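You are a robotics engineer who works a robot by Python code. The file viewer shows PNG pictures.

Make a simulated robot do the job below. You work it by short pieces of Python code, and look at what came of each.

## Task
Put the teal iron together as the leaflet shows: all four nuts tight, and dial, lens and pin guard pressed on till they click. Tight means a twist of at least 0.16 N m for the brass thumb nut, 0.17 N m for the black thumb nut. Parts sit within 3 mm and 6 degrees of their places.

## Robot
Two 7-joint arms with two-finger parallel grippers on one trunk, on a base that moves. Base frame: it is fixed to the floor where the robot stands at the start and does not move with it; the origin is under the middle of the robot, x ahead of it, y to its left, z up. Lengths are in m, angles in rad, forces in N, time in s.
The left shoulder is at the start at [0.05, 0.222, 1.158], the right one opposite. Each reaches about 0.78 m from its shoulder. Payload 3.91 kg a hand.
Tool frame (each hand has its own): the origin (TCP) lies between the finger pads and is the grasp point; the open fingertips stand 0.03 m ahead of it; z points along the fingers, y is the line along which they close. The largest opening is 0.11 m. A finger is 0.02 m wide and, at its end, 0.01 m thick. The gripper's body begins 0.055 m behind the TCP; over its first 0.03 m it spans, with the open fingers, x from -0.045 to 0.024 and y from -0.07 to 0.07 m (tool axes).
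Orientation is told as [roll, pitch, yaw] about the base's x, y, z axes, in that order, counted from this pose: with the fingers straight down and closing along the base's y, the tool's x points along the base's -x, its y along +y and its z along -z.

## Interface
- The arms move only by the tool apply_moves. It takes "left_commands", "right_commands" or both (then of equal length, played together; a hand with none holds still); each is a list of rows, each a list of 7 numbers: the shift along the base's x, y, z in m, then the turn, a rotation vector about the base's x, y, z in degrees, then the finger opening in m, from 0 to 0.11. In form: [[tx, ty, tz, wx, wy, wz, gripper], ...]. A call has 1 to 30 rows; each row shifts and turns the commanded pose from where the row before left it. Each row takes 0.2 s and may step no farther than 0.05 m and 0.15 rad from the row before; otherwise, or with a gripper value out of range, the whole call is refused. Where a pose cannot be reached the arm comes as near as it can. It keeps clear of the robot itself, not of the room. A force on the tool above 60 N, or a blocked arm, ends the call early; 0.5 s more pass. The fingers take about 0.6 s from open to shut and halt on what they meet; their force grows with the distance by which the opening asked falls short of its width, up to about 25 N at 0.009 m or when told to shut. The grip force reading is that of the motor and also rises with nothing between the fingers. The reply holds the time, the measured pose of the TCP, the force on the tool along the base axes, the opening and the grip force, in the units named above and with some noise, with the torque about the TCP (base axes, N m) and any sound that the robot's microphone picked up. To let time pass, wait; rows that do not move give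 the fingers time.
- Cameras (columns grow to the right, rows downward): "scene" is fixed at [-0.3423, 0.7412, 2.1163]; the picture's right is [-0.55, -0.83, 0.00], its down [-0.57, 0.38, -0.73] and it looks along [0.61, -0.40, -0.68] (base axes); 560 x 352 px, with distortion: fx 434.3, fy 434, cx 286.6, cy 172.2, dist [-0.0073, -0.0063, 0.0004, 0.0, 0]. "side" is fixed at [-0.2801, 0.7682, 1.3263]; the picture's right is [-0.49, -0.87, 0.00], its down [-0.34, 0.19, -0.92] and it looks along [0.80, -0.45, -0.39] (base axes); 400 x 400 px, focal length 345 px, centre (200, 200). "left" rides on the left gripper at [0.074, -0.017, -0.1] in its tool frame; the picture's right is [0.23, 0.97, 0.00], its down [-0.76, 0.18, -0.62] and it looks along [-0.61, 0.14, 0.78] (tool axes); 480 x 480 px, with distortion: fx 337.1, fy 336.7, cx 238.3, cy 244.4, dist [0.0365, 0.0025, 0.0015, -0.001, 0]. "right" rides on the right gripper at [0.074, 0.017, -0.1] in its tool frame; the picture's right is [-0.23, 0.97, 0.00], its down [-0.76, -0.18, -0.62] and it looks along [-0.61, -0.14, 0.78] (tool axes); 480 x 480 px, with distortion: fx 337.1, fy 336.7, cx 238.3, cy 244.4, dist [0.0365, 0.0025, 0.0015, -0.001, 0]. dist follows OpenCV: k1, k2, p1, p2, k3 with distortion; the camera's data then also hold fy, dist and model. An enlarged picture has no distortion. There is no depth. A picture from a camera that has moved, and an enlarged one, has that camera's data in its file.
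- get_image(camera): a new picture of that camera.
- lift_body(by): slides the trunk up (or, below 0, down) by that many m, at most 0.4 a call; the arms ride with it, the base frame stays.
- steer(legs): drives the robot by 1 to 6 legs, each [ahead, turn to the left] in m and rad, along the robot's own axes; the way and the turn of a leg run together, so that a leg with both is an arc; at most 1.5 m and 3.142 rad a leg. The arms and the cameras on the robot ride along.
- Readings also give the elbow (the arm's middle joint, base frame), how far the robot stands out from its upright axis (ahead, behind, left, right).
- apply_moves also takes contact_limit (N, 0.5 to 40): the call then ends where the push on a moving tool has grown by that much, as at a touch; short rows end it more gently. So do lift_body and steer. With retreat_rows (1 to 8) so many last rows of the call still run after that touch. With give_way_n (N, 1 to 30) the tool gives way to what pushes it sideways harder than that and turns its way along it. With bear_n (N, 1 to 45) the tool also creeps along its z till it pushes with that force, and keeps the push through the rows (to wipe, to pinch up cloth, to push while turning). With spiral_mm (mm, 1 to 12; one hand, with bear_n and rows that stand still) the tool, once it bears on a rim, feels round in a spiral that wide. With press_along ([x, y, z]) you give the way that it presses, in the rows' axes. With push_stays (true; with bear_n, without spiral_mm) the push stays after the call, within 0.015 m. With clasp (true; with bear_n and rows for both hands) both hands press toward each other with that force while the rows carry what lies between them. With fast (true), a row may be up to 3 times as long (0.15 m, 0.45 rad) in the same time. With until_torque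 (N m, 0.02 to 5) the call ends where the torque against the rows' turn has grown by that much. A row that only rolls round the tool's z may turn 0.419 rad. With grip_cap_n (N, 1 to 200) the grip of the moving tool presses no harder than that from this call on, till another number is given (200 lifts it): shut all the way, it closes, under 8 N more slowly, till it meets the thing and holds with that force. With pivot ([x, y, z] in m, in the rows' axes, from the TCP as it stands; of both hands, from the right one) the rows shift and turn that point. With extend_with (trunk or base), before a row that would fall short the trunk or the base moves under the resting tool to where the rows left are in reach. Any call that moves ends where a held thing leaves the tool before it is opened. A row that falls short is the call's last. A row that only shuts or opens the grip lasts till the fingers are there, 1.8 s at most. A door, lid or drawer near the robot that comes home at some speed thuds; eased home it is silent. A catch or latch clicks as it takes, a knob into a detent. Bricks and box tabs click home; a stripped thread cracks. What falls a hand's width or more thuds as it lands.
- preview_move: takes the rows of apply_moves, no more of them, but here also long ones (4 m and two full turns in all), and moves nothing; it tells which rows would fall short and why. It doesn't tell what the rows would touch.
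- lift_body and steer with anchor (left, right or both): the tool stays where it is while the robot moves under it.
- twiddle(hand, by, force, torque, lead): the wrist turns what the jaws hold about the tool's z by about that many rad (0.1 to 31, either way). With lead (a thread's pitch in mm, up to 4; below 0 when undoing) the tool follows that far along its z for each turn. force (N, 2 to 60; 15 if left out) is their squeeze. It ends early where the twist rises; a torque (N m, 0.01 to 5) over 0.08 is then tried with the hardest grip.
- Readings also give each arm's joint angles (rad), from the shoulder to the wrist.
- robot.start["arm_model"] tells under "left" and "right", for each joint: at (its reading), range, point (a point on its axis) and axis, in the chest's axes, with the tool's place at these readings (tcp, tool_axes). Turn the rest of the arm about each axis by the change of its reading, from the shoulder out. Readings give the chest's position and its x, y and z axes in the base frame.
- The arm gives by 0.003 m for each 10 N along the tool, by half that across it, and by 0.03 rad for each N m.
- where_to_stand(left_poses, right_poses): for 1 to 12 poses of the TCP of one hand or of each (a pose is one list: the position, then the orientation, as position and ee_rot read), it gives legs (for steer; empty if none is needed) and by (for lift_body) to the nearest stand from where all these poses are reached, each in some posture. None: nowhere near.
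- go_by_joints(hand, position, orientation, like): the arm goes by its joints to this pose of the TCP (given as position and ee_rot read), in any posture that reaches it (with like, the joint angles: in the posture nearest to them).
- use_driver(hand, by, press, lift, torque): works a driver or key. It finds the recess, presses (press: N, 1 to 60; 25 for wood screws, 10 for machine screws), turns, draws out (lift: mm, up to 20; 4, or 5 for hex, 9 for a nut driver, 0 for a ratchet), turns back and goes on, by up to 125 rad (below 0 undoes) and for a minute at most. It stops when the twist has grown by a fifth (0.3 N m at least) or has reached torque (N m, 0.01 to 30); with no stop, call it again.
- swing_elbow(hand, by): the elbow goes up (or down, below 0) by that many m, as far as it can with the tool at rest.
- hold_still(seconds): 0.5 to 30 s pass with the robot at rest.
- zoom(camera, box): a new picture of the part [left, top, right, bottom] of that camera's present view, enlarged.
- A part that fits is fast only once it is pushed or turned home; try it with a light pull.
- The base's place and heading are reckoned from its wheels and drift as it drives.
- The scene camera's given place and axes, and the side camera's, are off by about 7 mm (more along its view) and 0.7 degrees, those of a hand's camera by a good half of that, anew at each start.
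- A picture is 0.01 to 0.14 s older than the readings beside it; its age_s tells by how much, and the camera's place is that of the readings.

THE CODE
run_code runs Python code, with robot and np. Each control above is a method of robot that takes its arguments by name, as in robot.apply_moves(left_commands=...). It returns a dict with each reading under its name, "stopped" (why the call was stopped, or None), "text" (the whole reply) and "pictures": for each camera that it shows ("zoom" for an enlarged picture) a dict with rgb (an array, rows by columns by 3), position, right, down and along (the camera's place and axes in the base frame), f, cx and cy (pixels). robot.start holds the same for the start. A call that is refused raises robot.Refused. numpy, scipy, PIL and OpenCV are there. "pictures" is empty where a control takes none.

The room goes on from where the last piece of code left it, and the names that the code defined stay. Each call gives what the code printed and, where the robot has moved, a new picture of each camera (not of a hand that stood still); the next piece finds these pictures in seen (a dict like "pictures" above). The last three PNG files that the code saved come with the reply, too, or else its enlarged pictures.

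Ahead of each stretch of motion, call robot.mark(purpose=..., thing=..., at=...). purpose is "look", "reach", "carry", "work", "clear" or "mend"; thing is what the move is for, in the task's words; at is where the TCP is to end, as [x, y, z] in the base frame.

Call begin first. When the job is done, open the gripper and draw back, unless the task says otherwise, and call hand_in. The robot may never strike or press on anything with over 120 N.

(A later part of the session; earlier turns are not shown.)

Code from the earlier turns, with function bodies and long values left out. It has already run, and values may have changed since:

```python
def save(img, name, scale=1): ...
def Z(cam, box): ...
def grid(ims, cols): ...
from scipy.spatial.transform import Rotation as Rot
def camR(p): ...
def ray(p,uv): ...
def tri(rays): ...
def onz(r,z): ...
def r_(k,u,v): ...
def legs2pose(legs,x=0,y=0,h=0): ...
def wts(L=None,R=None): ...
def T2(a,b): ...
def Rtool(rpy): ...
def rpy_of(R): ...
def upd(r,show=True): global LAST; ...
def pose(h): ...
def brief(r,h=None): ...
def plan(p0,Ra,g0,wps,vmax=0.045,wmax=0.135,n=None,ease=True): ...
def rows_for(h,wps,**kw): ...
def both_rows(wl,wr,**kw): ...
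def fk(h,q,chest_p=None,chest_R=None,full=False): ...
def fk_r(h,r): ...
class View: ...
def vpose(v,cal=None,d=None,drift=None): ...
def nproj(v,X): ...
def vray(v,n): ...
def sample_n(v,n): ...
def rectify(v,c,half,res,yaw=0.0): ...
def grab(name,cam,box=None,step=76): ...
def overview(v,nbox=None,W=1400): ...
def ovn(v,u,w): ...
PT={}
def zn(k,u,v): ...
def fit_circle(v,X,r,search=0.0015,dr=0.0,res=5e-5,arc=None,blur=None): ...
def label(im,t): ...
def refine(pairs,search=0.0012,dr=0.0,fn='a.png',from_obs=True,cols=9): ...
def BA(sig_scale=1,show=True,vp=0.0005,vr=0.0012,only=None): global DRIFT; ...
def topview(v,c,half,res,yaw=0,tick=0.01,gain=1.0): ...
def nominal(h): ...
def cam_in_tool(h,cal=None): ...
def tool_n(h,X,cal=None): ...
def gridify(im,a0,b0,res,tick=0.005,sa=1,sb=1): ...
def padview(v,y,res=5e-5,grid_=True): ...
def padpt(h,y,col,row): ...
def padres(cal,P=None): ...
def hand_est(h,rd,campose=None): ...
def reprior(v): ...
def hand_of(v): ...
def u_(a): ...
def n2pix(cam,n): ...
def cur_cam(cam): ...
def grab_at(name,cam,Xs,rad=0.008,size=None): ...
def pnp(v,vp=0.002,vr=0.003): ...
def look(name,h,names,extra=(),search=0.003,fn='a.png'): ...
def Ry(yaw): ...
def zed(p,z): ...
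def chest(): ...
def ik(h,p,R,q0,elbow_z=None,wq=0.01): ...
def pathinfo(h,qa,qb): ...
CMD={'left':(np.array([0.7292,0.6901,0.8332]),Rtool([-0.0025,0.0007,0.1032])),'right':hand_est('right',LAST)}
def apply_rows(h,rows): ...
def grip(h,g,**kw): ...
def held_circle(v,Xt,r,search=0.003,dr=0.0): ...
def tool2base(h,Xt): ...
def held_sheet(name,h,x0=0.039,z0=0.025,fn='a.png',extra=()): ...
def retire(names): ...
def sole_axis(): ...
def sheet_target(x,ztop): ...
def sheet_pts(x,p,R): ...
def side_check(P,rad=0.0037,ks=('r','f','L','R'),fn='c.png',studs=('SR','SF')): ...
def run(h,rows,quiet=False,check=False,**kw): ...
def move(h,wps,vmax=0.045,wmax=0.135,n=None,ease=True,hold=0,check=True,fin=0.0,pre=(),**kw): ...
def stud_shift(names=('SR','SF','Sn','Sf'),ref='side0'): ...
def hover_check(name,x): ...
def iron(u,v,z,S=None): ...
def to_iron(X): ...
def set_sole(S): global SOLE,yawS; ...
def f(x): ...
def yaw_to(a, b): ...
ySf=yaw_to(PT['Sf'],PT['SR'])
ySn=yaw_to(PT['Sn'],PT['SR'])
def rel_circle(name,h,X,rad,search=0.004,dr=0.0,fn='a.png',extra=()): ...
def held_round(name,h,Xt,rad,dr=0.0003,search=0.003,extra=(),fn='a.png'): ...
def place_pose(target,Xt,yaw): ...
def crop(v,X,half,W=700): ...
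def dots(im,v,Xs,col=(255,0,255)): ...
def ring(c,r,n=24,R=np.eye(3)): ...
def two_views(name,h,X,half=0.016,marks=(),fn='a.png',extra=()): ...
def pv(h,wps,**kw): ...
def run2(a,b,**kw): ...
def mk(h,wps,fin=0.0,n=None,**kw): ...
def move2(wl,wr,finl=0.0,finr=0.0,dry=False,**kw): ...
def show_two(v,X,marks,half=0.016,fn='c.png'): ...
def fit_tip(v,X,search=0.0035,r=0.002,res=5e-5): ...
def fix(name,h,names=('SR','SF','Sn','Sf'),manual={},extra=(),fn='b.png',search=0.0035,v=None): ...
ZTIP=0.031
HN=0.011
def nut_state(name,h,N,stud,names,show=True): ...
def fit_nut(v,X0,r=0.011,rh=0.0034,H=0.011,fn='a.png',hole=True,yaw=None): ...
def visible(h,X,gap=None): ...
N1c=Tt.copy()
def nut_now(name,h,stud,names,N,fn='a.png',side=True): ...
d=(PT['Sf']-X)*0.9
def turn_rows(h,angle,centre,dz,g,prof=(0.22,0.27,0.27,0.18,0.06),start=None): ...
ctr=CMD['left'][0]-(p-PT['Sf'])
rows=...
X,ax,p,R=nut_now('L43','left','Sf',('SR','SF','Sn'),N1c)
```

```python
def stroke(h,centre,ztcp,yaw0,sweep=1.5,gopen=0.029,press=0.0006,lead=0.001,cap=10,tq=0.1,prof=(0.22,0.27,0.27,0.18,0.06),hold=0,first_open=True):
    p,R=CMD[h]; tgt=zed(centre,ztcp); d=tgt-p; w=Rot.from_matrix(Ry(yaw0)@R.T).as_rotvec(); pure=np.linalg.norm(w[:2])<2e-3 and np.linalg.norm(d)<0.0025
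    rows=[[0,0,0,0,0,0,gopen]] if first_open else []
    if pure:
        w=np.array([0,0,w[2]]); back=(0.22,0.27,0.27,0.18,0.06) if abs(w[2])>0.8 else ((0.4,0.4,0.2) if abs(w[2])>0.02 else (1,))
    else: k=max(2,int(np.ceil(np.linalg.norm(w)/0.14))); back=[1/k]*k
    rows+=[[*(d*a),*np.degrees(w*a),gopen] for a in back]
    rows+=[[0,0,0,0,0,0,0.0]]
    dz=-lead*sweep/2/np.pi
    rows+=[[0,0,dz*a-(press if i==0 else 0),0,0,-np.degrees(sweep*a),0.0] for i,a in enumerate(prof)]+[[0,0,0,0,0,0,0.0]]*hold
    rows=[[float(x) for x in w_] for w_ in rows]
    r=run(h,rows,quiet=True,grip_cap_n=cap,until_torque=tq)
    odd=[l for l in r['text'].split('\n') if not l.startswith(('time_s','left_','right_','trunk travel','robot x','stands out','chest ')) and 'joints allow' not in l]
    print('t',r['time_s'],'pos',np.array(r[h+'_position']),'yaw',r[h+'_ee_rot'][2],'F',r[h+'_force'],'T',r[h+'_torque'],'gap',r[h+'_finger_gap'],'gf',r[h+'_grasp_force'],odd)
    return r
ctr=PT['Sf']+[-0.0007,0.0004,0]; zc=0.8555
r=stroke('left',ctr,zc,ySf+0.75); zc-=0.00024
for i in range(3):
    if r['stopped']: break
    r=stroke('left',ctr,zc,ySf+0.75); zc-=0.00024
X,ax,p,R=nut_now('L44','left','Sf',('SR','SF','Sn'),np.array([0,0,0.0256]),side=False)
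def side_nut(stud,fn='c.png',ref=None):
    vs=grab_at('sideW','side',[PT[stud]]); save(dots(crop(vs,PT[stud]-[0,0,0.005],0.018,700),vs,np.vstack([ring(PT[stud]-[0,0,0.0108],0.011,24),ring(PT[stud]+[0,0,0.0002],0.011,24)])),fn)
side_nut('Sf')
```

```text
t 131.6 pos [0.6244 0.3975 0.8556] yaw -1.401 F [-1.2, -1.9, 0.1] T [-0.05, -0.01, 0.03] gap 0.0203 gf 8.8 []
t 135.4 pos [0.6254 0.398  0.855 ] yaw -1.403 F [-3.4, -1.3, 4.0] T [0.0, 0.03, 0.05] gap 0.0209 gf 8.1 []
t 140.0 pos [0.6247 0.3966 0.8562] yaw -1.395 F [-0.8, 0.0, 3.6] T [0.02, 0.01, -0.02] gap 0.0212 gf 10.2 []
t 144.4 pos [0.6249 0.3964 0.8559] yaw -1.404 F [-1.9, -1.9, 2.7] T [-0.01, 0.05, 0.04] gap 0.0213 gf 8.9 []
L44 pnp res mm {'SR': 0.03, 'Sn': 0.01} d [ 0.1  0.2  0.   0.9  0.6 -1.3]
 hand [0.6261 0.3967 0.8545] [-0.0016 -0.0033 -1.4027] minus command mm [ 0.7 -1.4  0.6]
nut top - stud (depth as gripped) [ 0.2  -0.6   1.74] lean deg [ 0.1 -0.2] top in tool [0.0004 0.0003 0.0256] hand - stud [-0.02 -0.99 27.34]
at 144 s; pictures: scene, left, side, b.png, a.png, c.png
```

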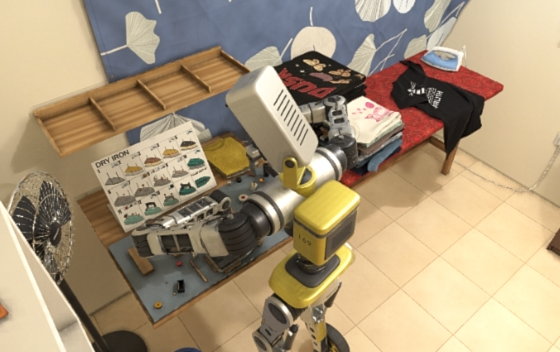

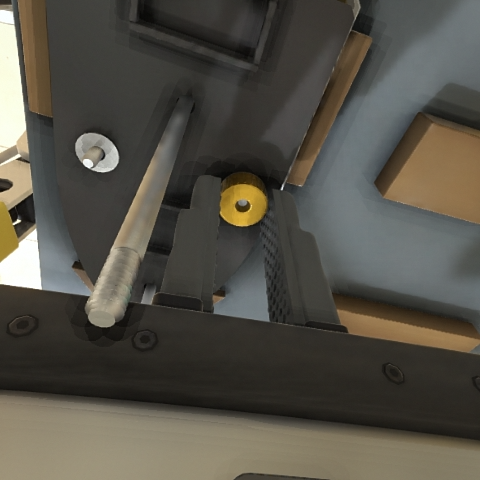

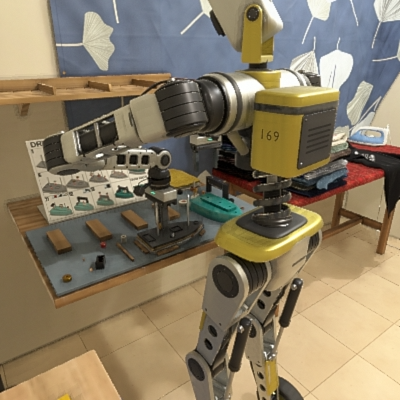

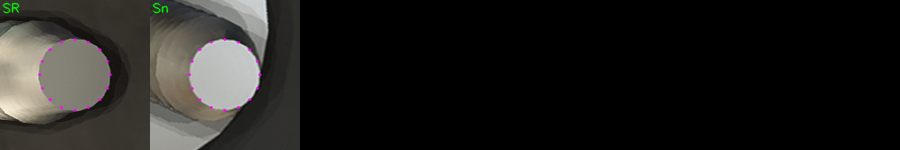

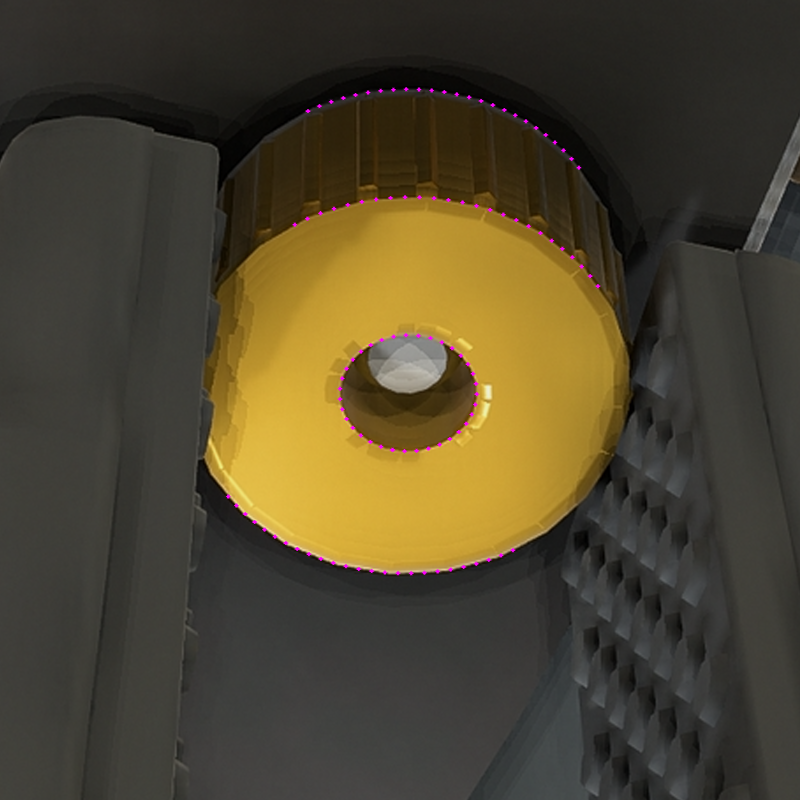

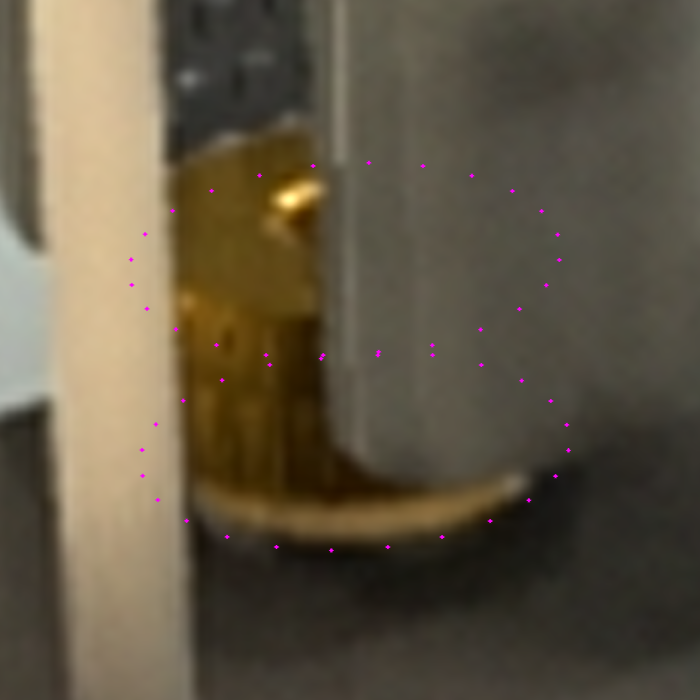

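```python
ctr=ctr+[-0.0003,-0.0004,0]
for i in range(13):
    r=stroke('left',ctr,max(zc,0.8528),ySf+0.75,press=0.0,cap=9,tq=0.09); zc-=0.00022
    if r['stopped'] or abs(r['left_torque'][2])>0.09: break
side_nut('Sf')
```

```text
t 148.3 pos [0.6249 0.3979 0.8549] yaw -1.399 F [-1.3, 2.6, 0.4] T [0.09, -0.01, 0.01] gap 0.0217 gf 7.4 []
t 152.8 pos [0.6247 0.3974 0.8548] yaw -1.397 F [-1.0, -2.3, -0.1] T [-0.03, 0.03, -0.04] gap 0.0199 gf 7.8 []
t 156.9 pos [0.6263 0.3974 0.8537] yaw -1.399 F [-1.7, -2.0, 1.4] T [-0.09, 0.02, 0.03] gap 0.0199 gf 7.6 []
t 160.9 pos [0.6255 0.3982 0.8534] yaw -1.401 F [0.0, -0.8, 1.0] T [-0.07, -0.03, 0.02] gap 0.0199 gf 7.5 []
t 165.6 pos [0.6244 0.3967 0.8542] yaw -1.396 F [0.4, -0.1, -1.8] T [-0.03, -0.01, -0.02] gap 0.0199 gf 7.2 []
t 169.8 pos [0.6245 0.3965 0.8545] yaw -1.396 F [-2.0, 1.5, 0.4] T [0.03, 0.04, 0.07] gap 0.0204 gf 7.4 []
t 173.8 pos [0.6248 0.3962 0.8529] yaw -1.396 F [-1.2, -2.8, 0.6] T [-0.07, 0.05, 0.03] gap 0.0207 gf 6.9 []
t 177.7 pos [0.625  0.3959 0.8529] yaw -1.403 F [-0.8, -1.9, 2.4] T [-0.08, 0.05, 0.02] gap 0.0207 gf 6.9 []
t 181.7 pos [0.625  0.3961 0.8527] yaw -1.399 F [-1.3, 1.3, 2.0] T [0.05, 0.04, 0.02] gap 0.0212 gf 7.7 []
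t 185.7 pos [0.6249 0.396  0.8527] yaw -1.399 F [-1.4, 1.1, 0.3] T [0.03, 0.06, 0.02] gap 0.0212 gf 7.8 []
t 190.1 pos [0.6249 0.3958 0.8526] yaw -1.398 F [1.0, 0.4, 1.3] T [0.0, 0.05, -0.03] gap 0.0215 gf 7.3 []
t 194.2 pos [0.6256 0.3967 0.851 ] yaw -1.252 F [-0.5, -0.7, 0.0] T [0.0, -0.02, -0.04] gap 0.0199 gf 7.4 ['stopped in row 12 (left hand): the torque grew by the amount asked; the commanded pose is now the measured one']
at 194 s; pictures: scene, left, side, c.png
```

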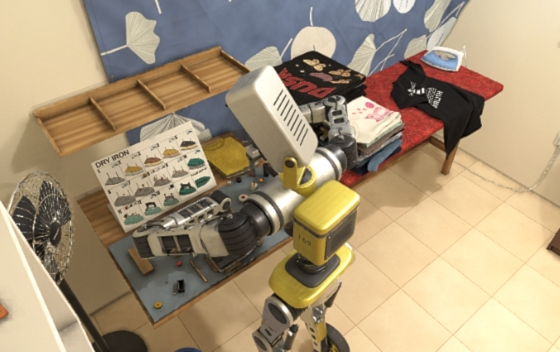

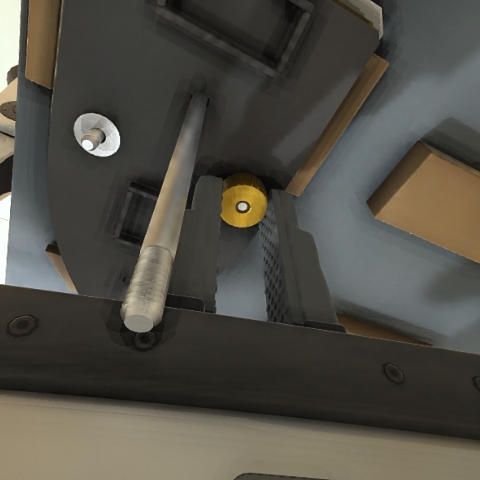

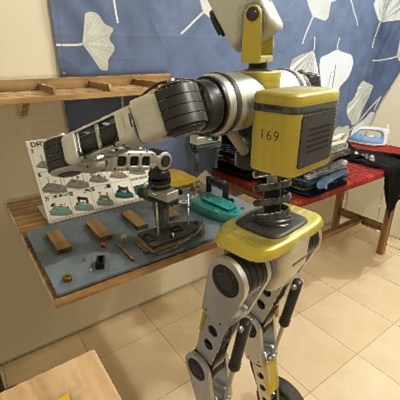

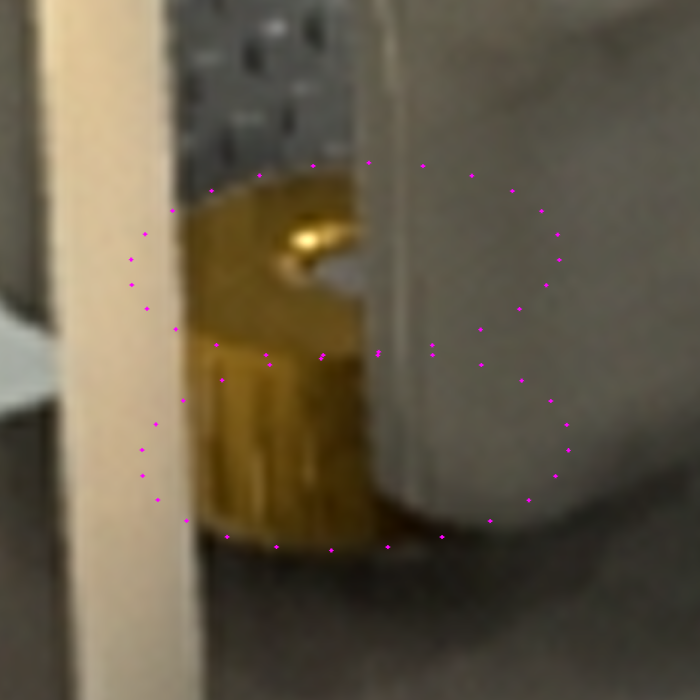

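```python
def regrip(h,centre,ztcp,yaw0,gopen=0.029,cap=200):
    p,R=CMD[h]; d=zed(centre,ztcp)-p; w=Rot.from_matrix(Ry(yaw0)@R.T).as_rotvec()
    k=max(2,int(np.ceil(np.linalg.norm(w)/0.14))); tilt=np.array([w[0],w[1],0]); R1=Ry(rpy_of(R)[2]); w1=Rot.from_matrix(R1@R.T).as_rotvec(); wz=yaw0-rpy_of(R)[2]
    rows=[[0,0,0,0,0,0,gopen],[*d,*np.degrees(w1),gopen]]+[[0,0,0,0,0,np.degrees(wz*a),gopen] for a in (0.22,0.27,0.27,0.18,0.06)]+[[0,0,0,0,0,0,0.0]]*4
    return run(h,[[float(x) for x in w_] for w_ in rows],grip_cap_n=cap)
def twist(h,deg,n=1,hold=5,tq=0.3):
    r=run(h,[[0,0,0,0,0,-deg/n,0.0]]*n+[[0,0,0,0,0,0,0.0]]*hold,quiet=True,until_torque=tq)
    odd=[l for l in r['text'].split('\n') if not l.startswith(('time_s','left_','right_','trunk travel','robot x','stands out','chest ')) and 'joints allow' not in l]
    print('t',r['time_s'],'yaw',r[h+'_ee_rot'][2],'F',r[h+'_force'],'T',r[h+'_torque'],'gap',r[h+'_finger_gap'],'gf',r[h+'_grasp_force'],odd); return r
r=regrip('left',ctr,0.8528,ySf+0.6)
for i in range(4):
    r=twist('left',3)
    if r['stopped'] or r['left_torque'][2]>0.17: break
print(r['text'])
```

```text
t 197.2 stopped: None
  left [0.6246 0.3978 0.853 ] [ 0.002  0.002 -0.045] F [0.5, -0.6, -0.5] T [-0.04, -0.02, -0.01] gap 0.0208 gf 24.4 elbow [0.5037, 0.6554, 1.0758]
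  | left joints allow a turn about the tool's z of: [4.538, -2.443]
   err mm [-1.   0.2  0.1] mrad [2.9 2.8 3.6] q [0.967, 0.557, -1.559, 1.984, 0.979, -1.503, 1.157]
t 198.4 yaw -0.088 F [-0.4, 0.5, 0.6] T [-0.01, -0.01, 0.03] gap 0.0208 gf 24.8 []
t 199.7 yaw -0.146 F [-1.3, -1.4, 0.5] T [-0.02, 0.01, 0.06] gap 0.0208 gf 25.5 []
t 201.0 yaw -0.198 F [1.3, -1.9, 0.7] T [-0.04, -0.1, 0.01] gap 0.0208 gf 25.0 []
t 202.7 yaw -0.248 F [2.4, -3.1, -0.6] T [-0.07, -0.03, 0.03] gap 0.0208 gf 24.7 []
time_s: 202.7
left_position: [0.6243, 0.3982, 0.8529]
left_ee_rot: [0.001, -0.004, -0.248]
left_force: [2.4, -3.1, -0.6]
left_mean force: [2.01, -2.47, 0.15]
left_torque: [-0.07, -0.03, 0.03]
left_finger_gap: 0.0208
left_grasp_force: 24.7
left_joint angles: [0.991, 0.562, -1.587, 1.991, 0.986, -1.477, 0.965]
left_elbow: [0.5084, 0.6591, 1.0811]
right_position: [0.8005, 0.1351, 0.949]
right_ee_rot: [0.001, 0.002, 0.1]
right_force: [0.4, -0.1, -0.1]
right_mean force: [0.13, 0.0, 0.02]
right_torque: [-0.01, 0.0, -0.01]
right_finger_gap: 0.0752
right_grasp_force: 0.0
right_joint angles: [1.363, 0.89, -1.588, 1.85, -1.745, 1.436, -2.021]
right_elbow: [0.6858, -0.125, 1.1806]
left joints allow a turn about the tool's z of: [4.189, -2.618]
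trunk travel left (down, up): [-0.467, 0.015]
robot x, y, heading: [0.3367, 0.24, 0.247]
stands out: [0.473, 0.293, 0.42, 0.503]
chest position: [0.3351, 0.2411, 1.2242]
chest axes: [[0.9696, 0.2448, -0.0001], [-0.2448, 0.9696, 0.0003], [0.0002, -0.0002, 1.0]]
at 203 s; pictures: scene, left, side
```

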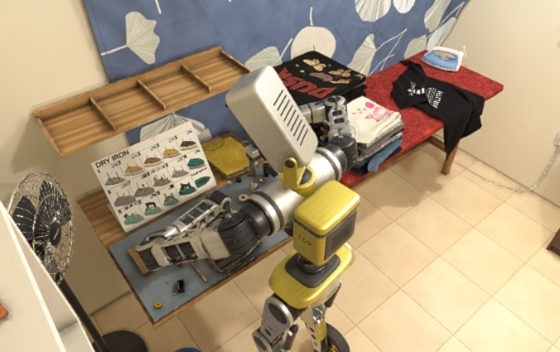

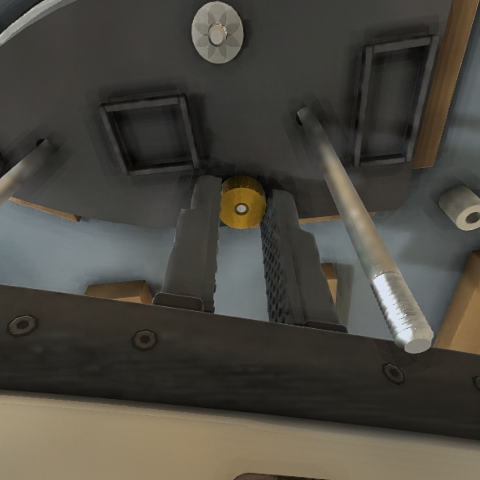

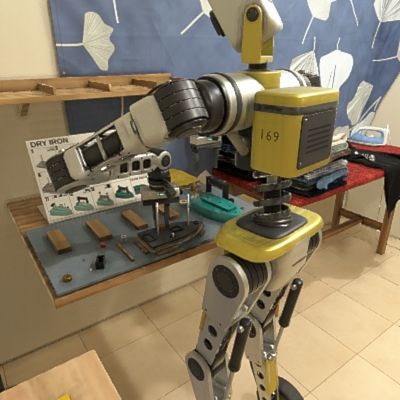

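```python
def rib_shot(name,h,stud,fn='a.png'):
    v=grab_at(name,h,[PT[stud]],rad=0.02); save(crop(v,PT[stud],0.018),fn); return v
va=rib_shot('L45','left','Sf','a.png')
r=twist('left',54,n=18,hold=0,tq=0.12)
vb=rib_shot('L46','left','Sf','b.png'); side_nut('Sf')
```

```text
t 205.5 yaw -0.69 F [0.3, -0.1, -0.2] T [-0.03, -0.05, -0.09] gap 0.0196 gf 25.2 ['stopped in row 10 (left hand): the torque grew by the amount asked; the commanded pose is now the measured one']
at 206 s; pictures: scene, left, side, a.png, b.png, c.png
```

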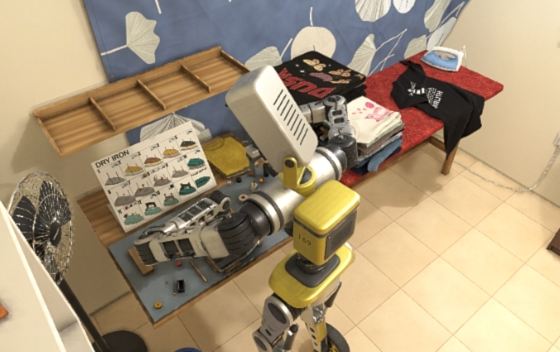

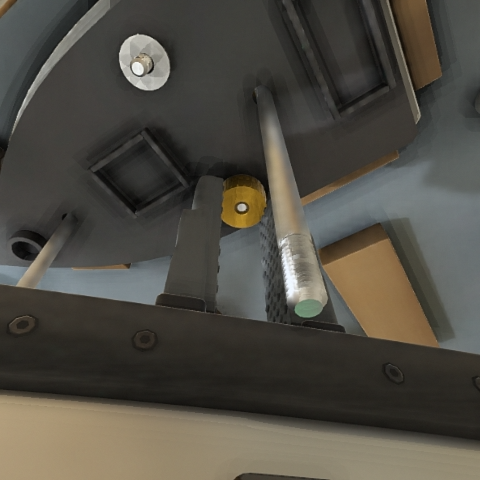

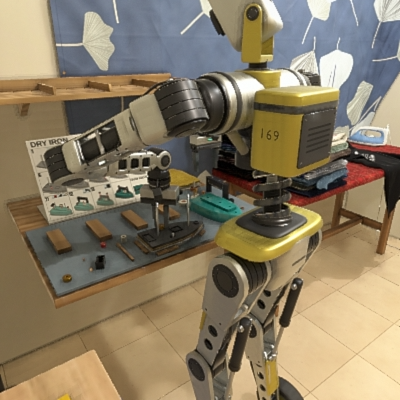

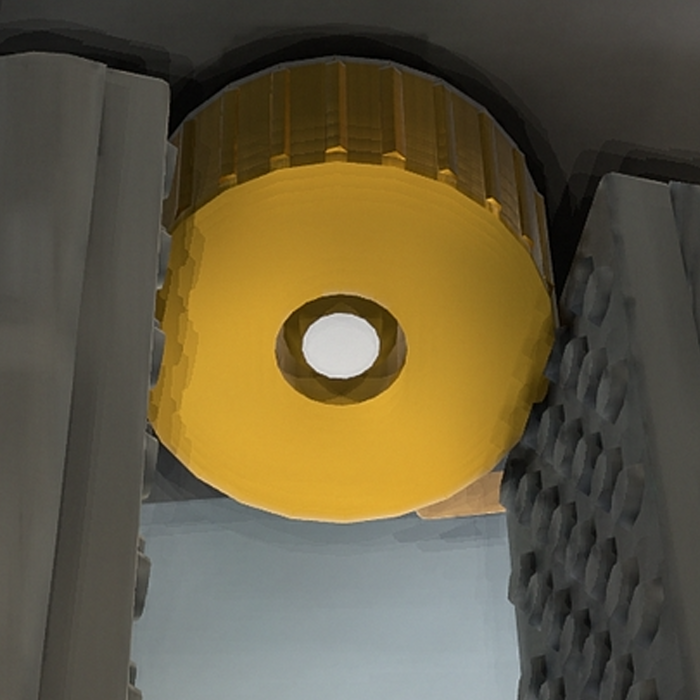

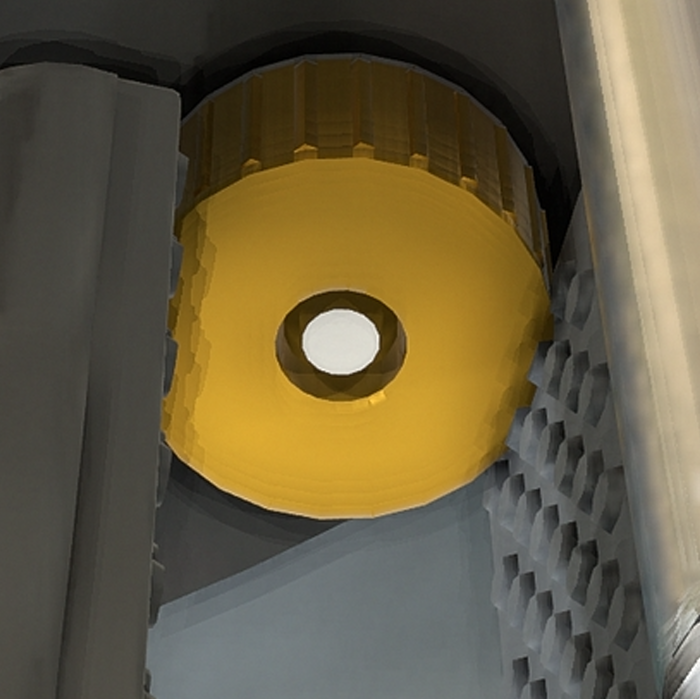

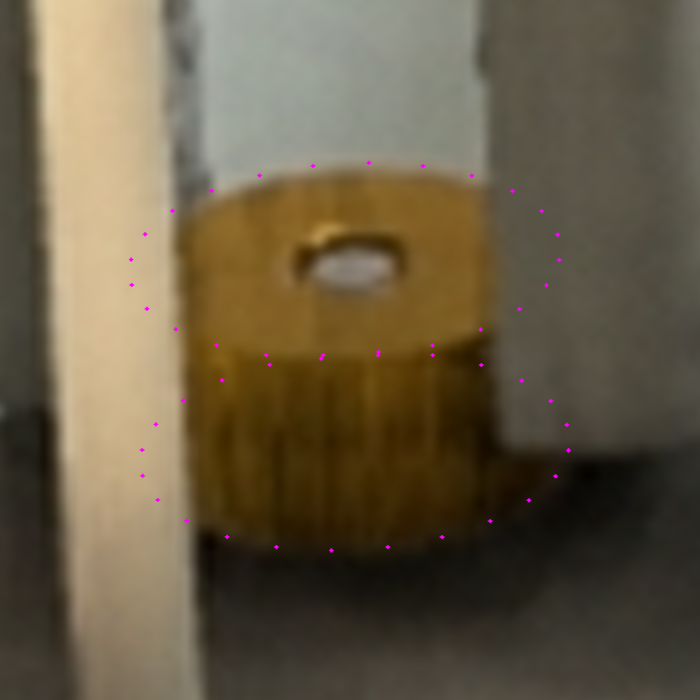

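```python
for i in range(5):
    r=twist('left',2,hold=2,tq=0.35)
    if r['stopped'] or r['left_torque'][2]>0.2: break
vb=rib_shot('L47','left','Sf','b.png')
```

```text
t 206.6 yaw -0.723 F [-0.2, 0.0, 0.4] T [-0.03, 0.04, 0.08] gap 0.0196 gf 24.7 []
t 207.3 yaw -0.754 F [-0.3, -0.7, -0.2] T [0.05, 0.01, 0.14] gap 0.0196 gf 25.2 []
t 208.0 yaw -0.786 F [0.4, 0.2, 0.7] T [-0.03, 0.01, 0.15] gap 0.0196 gf 25.3 []
t 208.7 yaw -0.821 F [0.8, -0.3, 0.3] T [0.0, 0.01, 0.19] gap 0.0196 gf 25.3 []
t 209.4 yaw -0.861 F [-0.4, -1.2, 0.4] T [0.0, 0.0, 0.19] gap 0.0196 gf 25.1 []
at 209 s; pictures: scene, left, side, b.png
```

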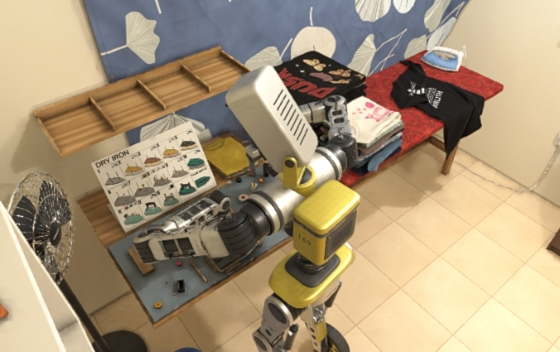

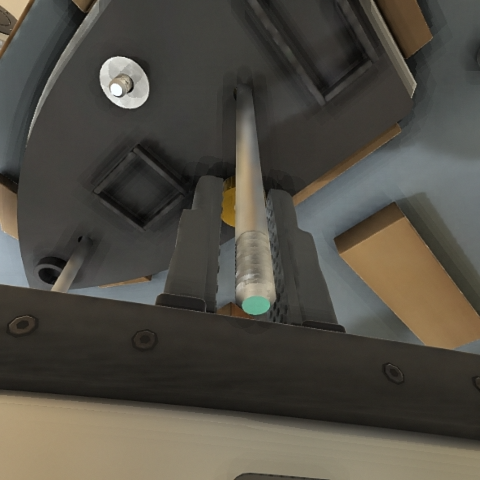

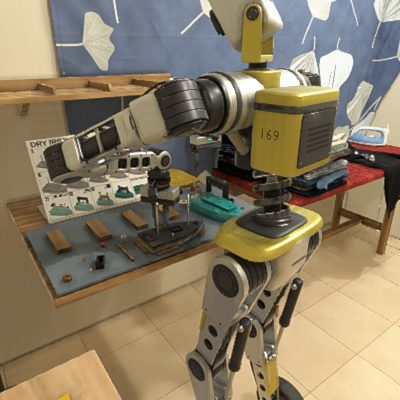

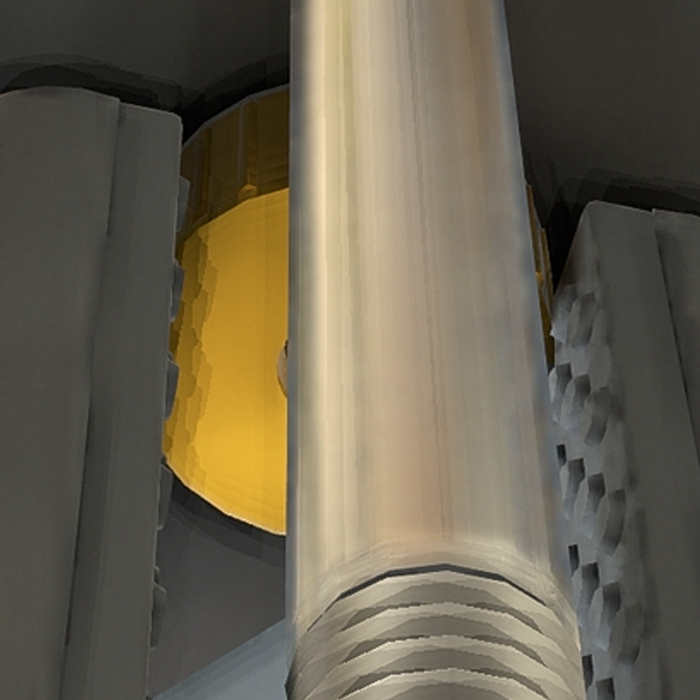

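```python
for i in range(3):
    r=twist('left',2,hold=2,tq=0.35)
    if r['stopped'] or r['left_torque'][2]>0.25: break
print([upd(robot.hold_still(seconds=0.5))['left_torque'][2] for i in range(2)])
vb=rib_shot('L48','left','Sf','b.png')
```

```text
t 210.1 yaw -0.89 F [0.2, -0.7, 0.3] T [0.04, -0.06, 0.17] gap 0.0196 gf 25.2 []
t 211.2 yaw -0.929 F [-0.2, 0.2, -0.5] T [0.01, 0.07, 0.2] gap 0.0196 gf 25.0 []
t 211.9 yaw -0.958 F [2.8, -1.0, 0.0] T [-0.04, -0.05, 0.24] gap 0.0197 gf 25.0 []
[0.17, 0.07]
at 213 s; pictures: scene, left, side, b.png
```

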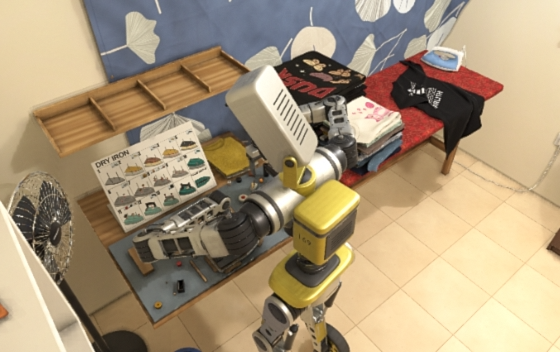

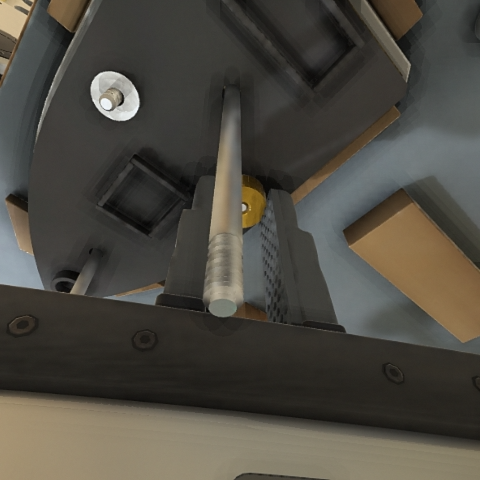

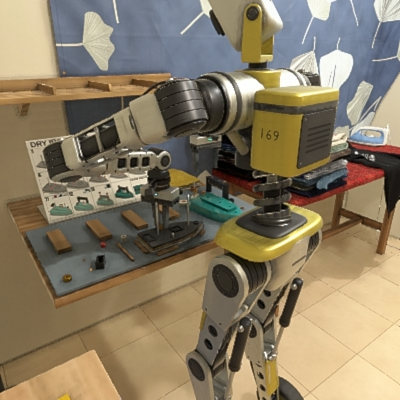

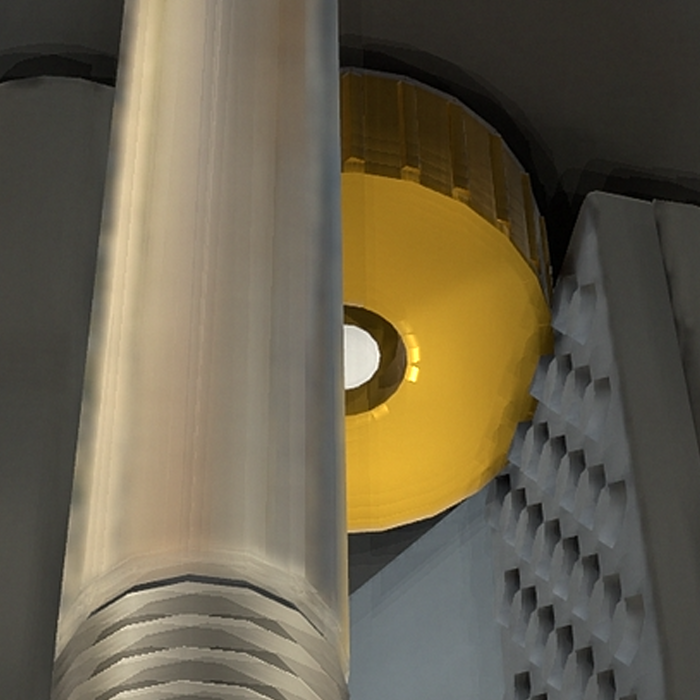

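```python
r=twist('left',4,n=2,hold=0,tq=0.3)
if not r['stopped'] and r['left_torque'][2]<0.27: r=twist('left',3,n=2,hold=0,tq=0.3)
vb=rib_shot('L49','left','Sf','b.png'); stud_shift(('SR','SF','Sn'))
```

```text
t 213.7 yaw -1.032 F [2.2, 0.3, -0.2] T [0.03, 0.0, 0.31] gap 0.0197 gf 25.0 []
stud shift across side view {'SR': (-2.76, 0.77), 'SF': (-0.13, 0.8), 'Sn': (-0.13, 0.76)}
at 214 s; pictures: scene, left, side, b.png
```

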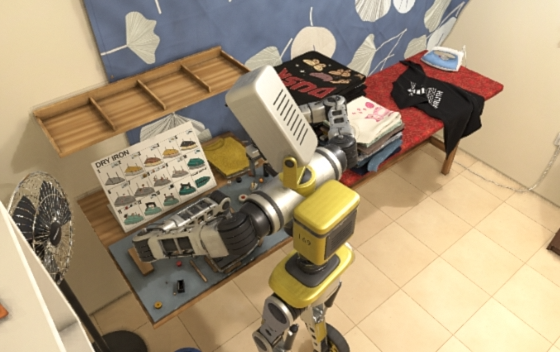

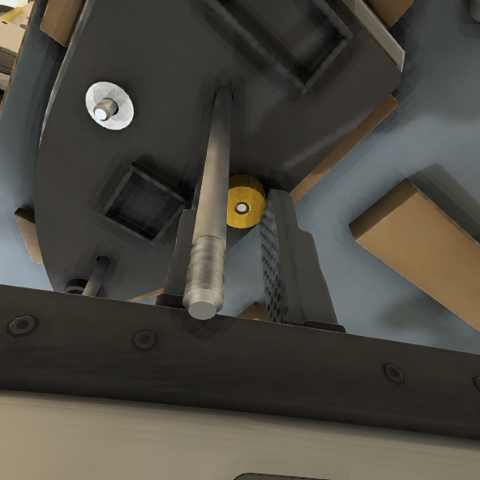

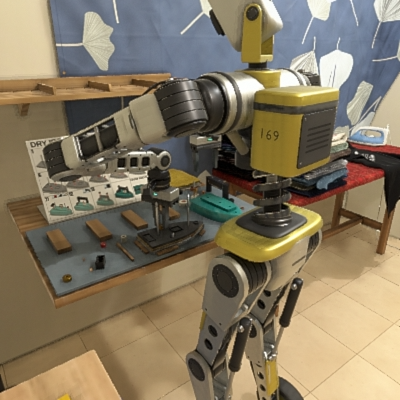

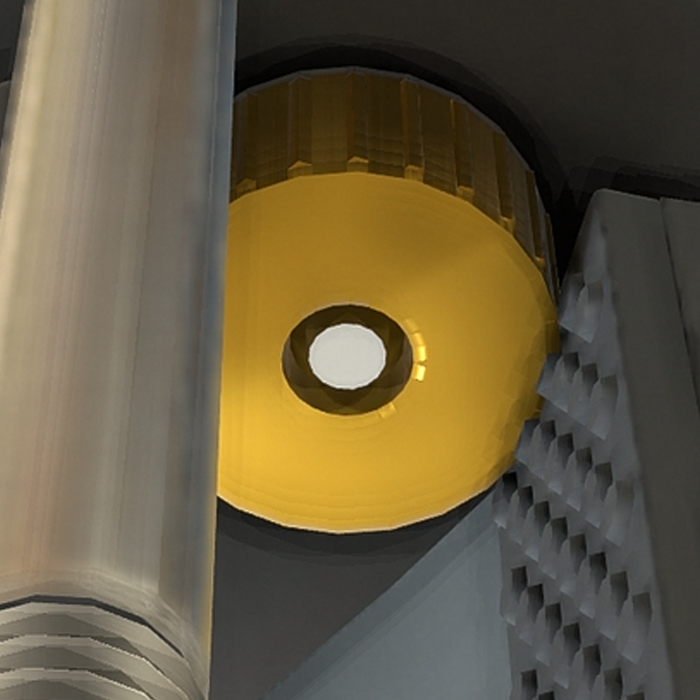

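```python
p0=CMD['left'][0]; gN=zed(PT['n2'],PT['n2'][2]-0.0085+ZTIP)
robot.mark(purpose='clear',thing='brass thumb nut',at=zed(p0,0.955).tolist())
r=grip('left',0.029)
robot.mark(purpose='reach',thing='second brass thumb nut',at=gN.tolist())
r=move('left',[(zed(p0,0.90),Ry(-1.03),None),(zed(p0,0.958)+[0.012,0.015,0],None,None),([0.615,0.57,0.925],None,0.036),([0.55,0.685,0.872],Ry(-1.2),None),(zed(gN,0.84),Ry(-1.2),0.036)],fin=0.012)
Xn,vn=rel_circle('L50','left',PT['n2'],0.0034,fn='b.png')
save(Z('side',[130,195,210,275])['rgb'],'c.png',2.5); stud_shift()
```

```text
t 215.0 stopped: None
  left [0.6253 0.3979 0.8527] [ 0.001 -0.004 -1.042] F [1.2, -0.2, -0.3] T [-0.01, -0.06, 0.03] gap 0.0286 gf 0.0 elbow [0.5223, 0.6601, 1.1041]
  | left joints allow a turn about the tool's z of: [3.491, -3.491]
   err mm [ 0.1 -0.2  0.2] mrad [-1.8 -5.6 -3.2] q [1.1, 0.552, -1.71, 1.983, 1.04, -1.391, 0.218]
t 218.3 stopped: None
  left [0.5278 0.7047 0.8418] [ 0.005 -0.001 -1.201] F [0.3, 0.4, 0.4] T [-0.03, -0.03, 0.02] gap 0.0355 gf 0.1 elbow [0.2976, 0.7651, 1.1975]
  | left joints allow a turn about the tool's z of: [2.094, -3.84]
   err mm [0.6 1.1 1.2] mrad [ 2.7 -5.1 -0.2] q [0.988, 1.468, -1.658, 1.944, 1.223, -0.979, -0.86]
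diam 6.8 seen at [0.5274 0.7036 0.8023] in tool [-0.0008 -0.0011  0.0393]
stud shift across side view {'SR': (-0.13, 0.96), 'SF': (-0.13, 0.81), 'Sn': (-0.13, 0.72), 'Sf': (-1.44, 0.08)}
at 218 s; pictures: scene, left, side, b.png, c.png
```

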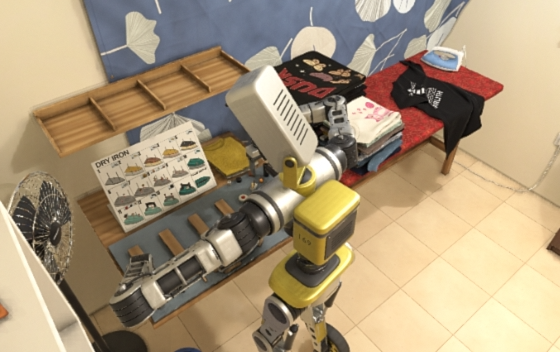

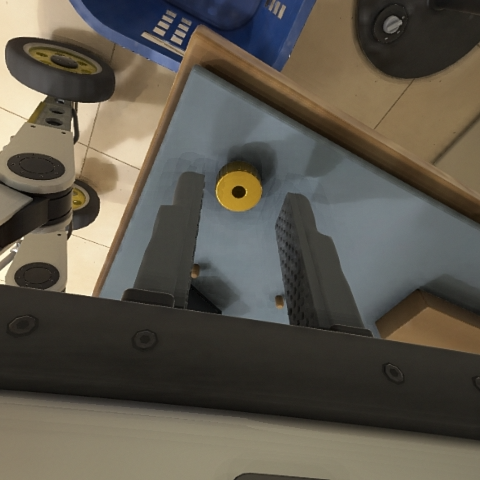

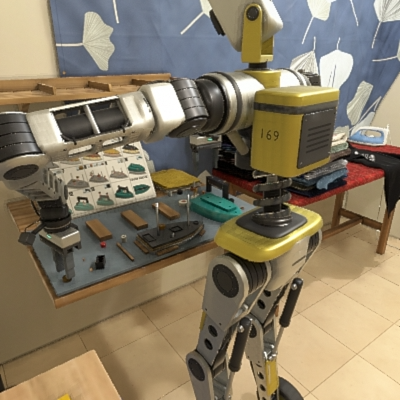

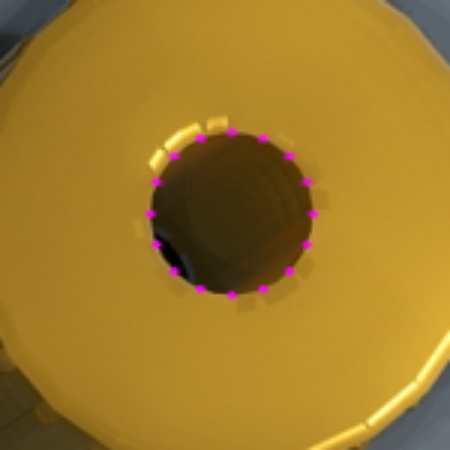

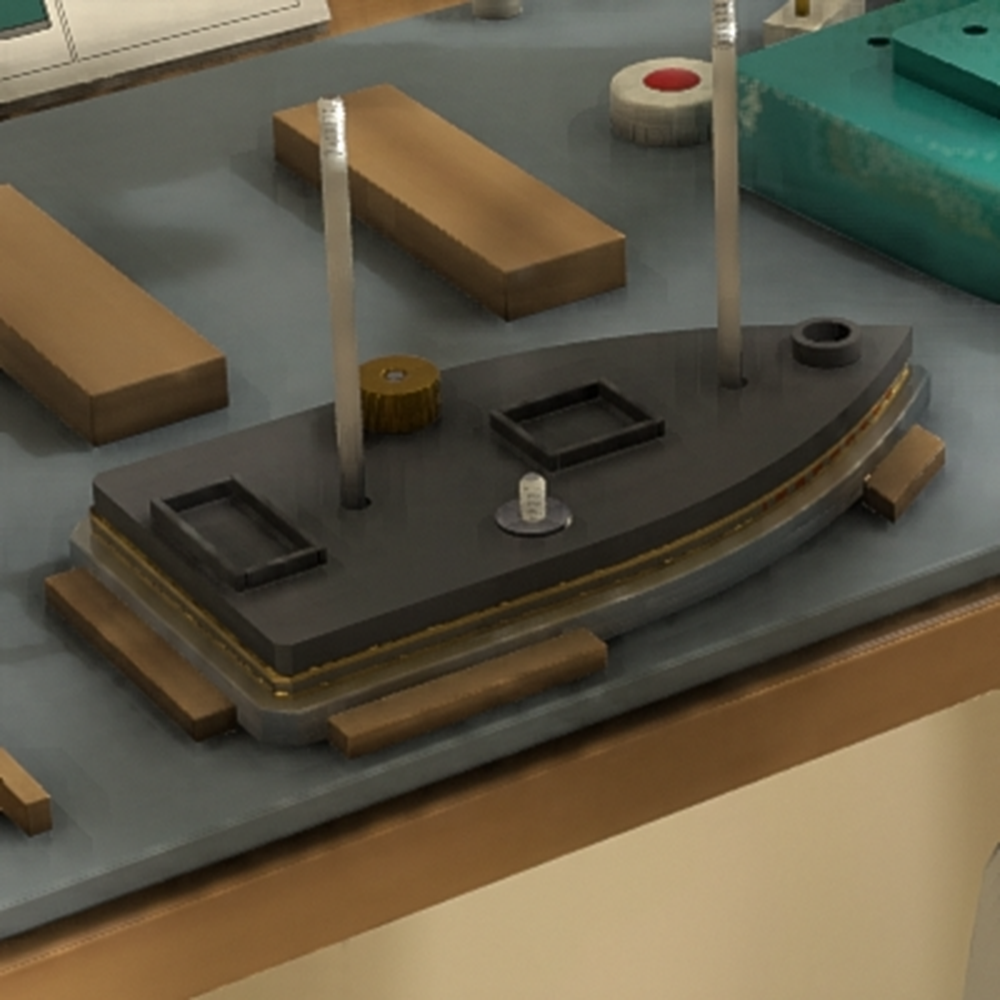

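```python
d=CMD['left'][1]@[-0.0007,-0.001,0.0163]
r=run('left',[[*(d*0.5),0,0,0,0.034],[*(d*0.35),0,0,0,0.032],[*(d*0.15),0,0,0,0.031],[0,0,0,0,0,0,0.031]],contact_limit=4); assert not r['stopped']
r=grip('left',0.0,grip_cap_n=22)
v=grab_at('L51','left',[PT['n2']],rad=0.02); p,R=hand_of(v); X,ax=fit_nut(v,PT['n2']); zt=(zed(p,PT['n2'][2])-p)@R[:,2]
c=cam_in_tool('left')[0]; Tt=(X-p)@R; N2=c+(Tt-c)*(zt-c[2])/(Tt[2]-c[2]); print(N2,Tt,np.degrees(R.T@ax)[:2])
assert np.hypot(*N2[:2])<0.003 and 0.019<r['left_finger_gap']<0.0225
retire(['n2'])
y0=ySn+0.70
pT,RT=place_pose(PT['Sn']+[0,0,HN+0.0025],N2,y0); pT+=[-0.0010,-0.0002,0]
robot.mark(purpose='carry',thing='second brass thumb nut',at=zed(pT,pT[2]-0.009).tolist())
p0=CMD['left'][0]
r=move('left',[(zed(p0,0.848)+[0.003,-0.002,0],None,None),([0.575,0.655,0.885],None,None),([0.585,0.52,0.965],Ry(-1.45),None),([0.568,0.42,0.978],RT,None),(zed(pT,0.955),RT,None),(pT,RT,None)],fin=0.016)
X,ax,p,R=nut_now('L52','left','Sn',('SR','SF','Sf'),N2,side=False)
vs=grab_at('sideW','side',[PT['Sn']]); save(dots(crop(vs,PT['Sn'],0.022),vs,np.vstack([ring(PT['Sn']-[0,0,0.0108],0.003,12),ring(X,0.011),ring(X-[0,0,HN],0.011)])),'c.png')
```

```text
t 219.4 stopped: None
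  left [0.5265 0.7022 0.8243] [ 0.005 -0.001 -1.201] F [0.2, -0.3, 0.2] T [0.01, -0.01, 0.03] gap 0.0318 gf 0.0 elbow [0.3032, 0.7633, 1.191]
  | left joints allow a turn about the tool's z of: [2.094, -3.84]
   err mm [-0.1 -0.6  0.3] mrad [ 1.3 -5.  -1.1] q [0.956, 1.436, -1.674, 1.913, 1.197, -0.937, -0.843]
t 220.3 stopped: None
  left [0.5263 0.7022 0.8242] [ 0.005 -0.001 -1.201] F [-0.2, 0.3, 0.3] T [0.02, 0.01, 0.0] gap 0.0206 gf 19.8 elbow [0.3032, 0.7633, 1.191]
  | left joints allow a turn about the tool's z of: [2.094, -3.84]
   err mm [-0.2 -0.6  0.2] mrad [ 1.3 -5.  -1.1] q [0.956, 1.436, -1.674, 1.913, 1.197, -0.937, -0.843]
[0.0008 0.0002 0.0221] [0.0004 0.0003 0.0227] [-0.2058  0.491 ]
t 223.8 stopped: None
  left [0.5597 0.3905 0.8653] [ 0.003 -0.002 -1.577] F [-0.1, 0.3, -0.2] T [0.0, 0.01, -0.01] gap 0.0206 gf 19.5 elbow [0.5098, 0.6696, 1.1018]
  | left joints allow a turn about the tool's z of: [3.316, -3.84]
   err mm [0.1 1.  2.6] mrad [-2.2 -3.5  2.2] q [1.093, 0.6, -1.791, 2.224, 0.951, -1.443, -0.117]
L52 pnp res mm {'SR': 0.04, 'Sf': 0.03} d [-0.2 -0.2  0.   0.4  0.2 -0.8]
 hand [0.5602 0.3909 0.8649] [ 0.0037 -0.0023 -1.5783] minus command mm [0.9 1.2 2. ]
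nut top - stud (depth as gripped) [ 0.01  0.94 15.54] lean deg [0.1 1.2] top in tool [0.0007 0.0002 0.0221] hand - stud [-0.29  0.27 37.66]
at 224 s; pictures: scene, left, side, b.png, a.png, c.png
```

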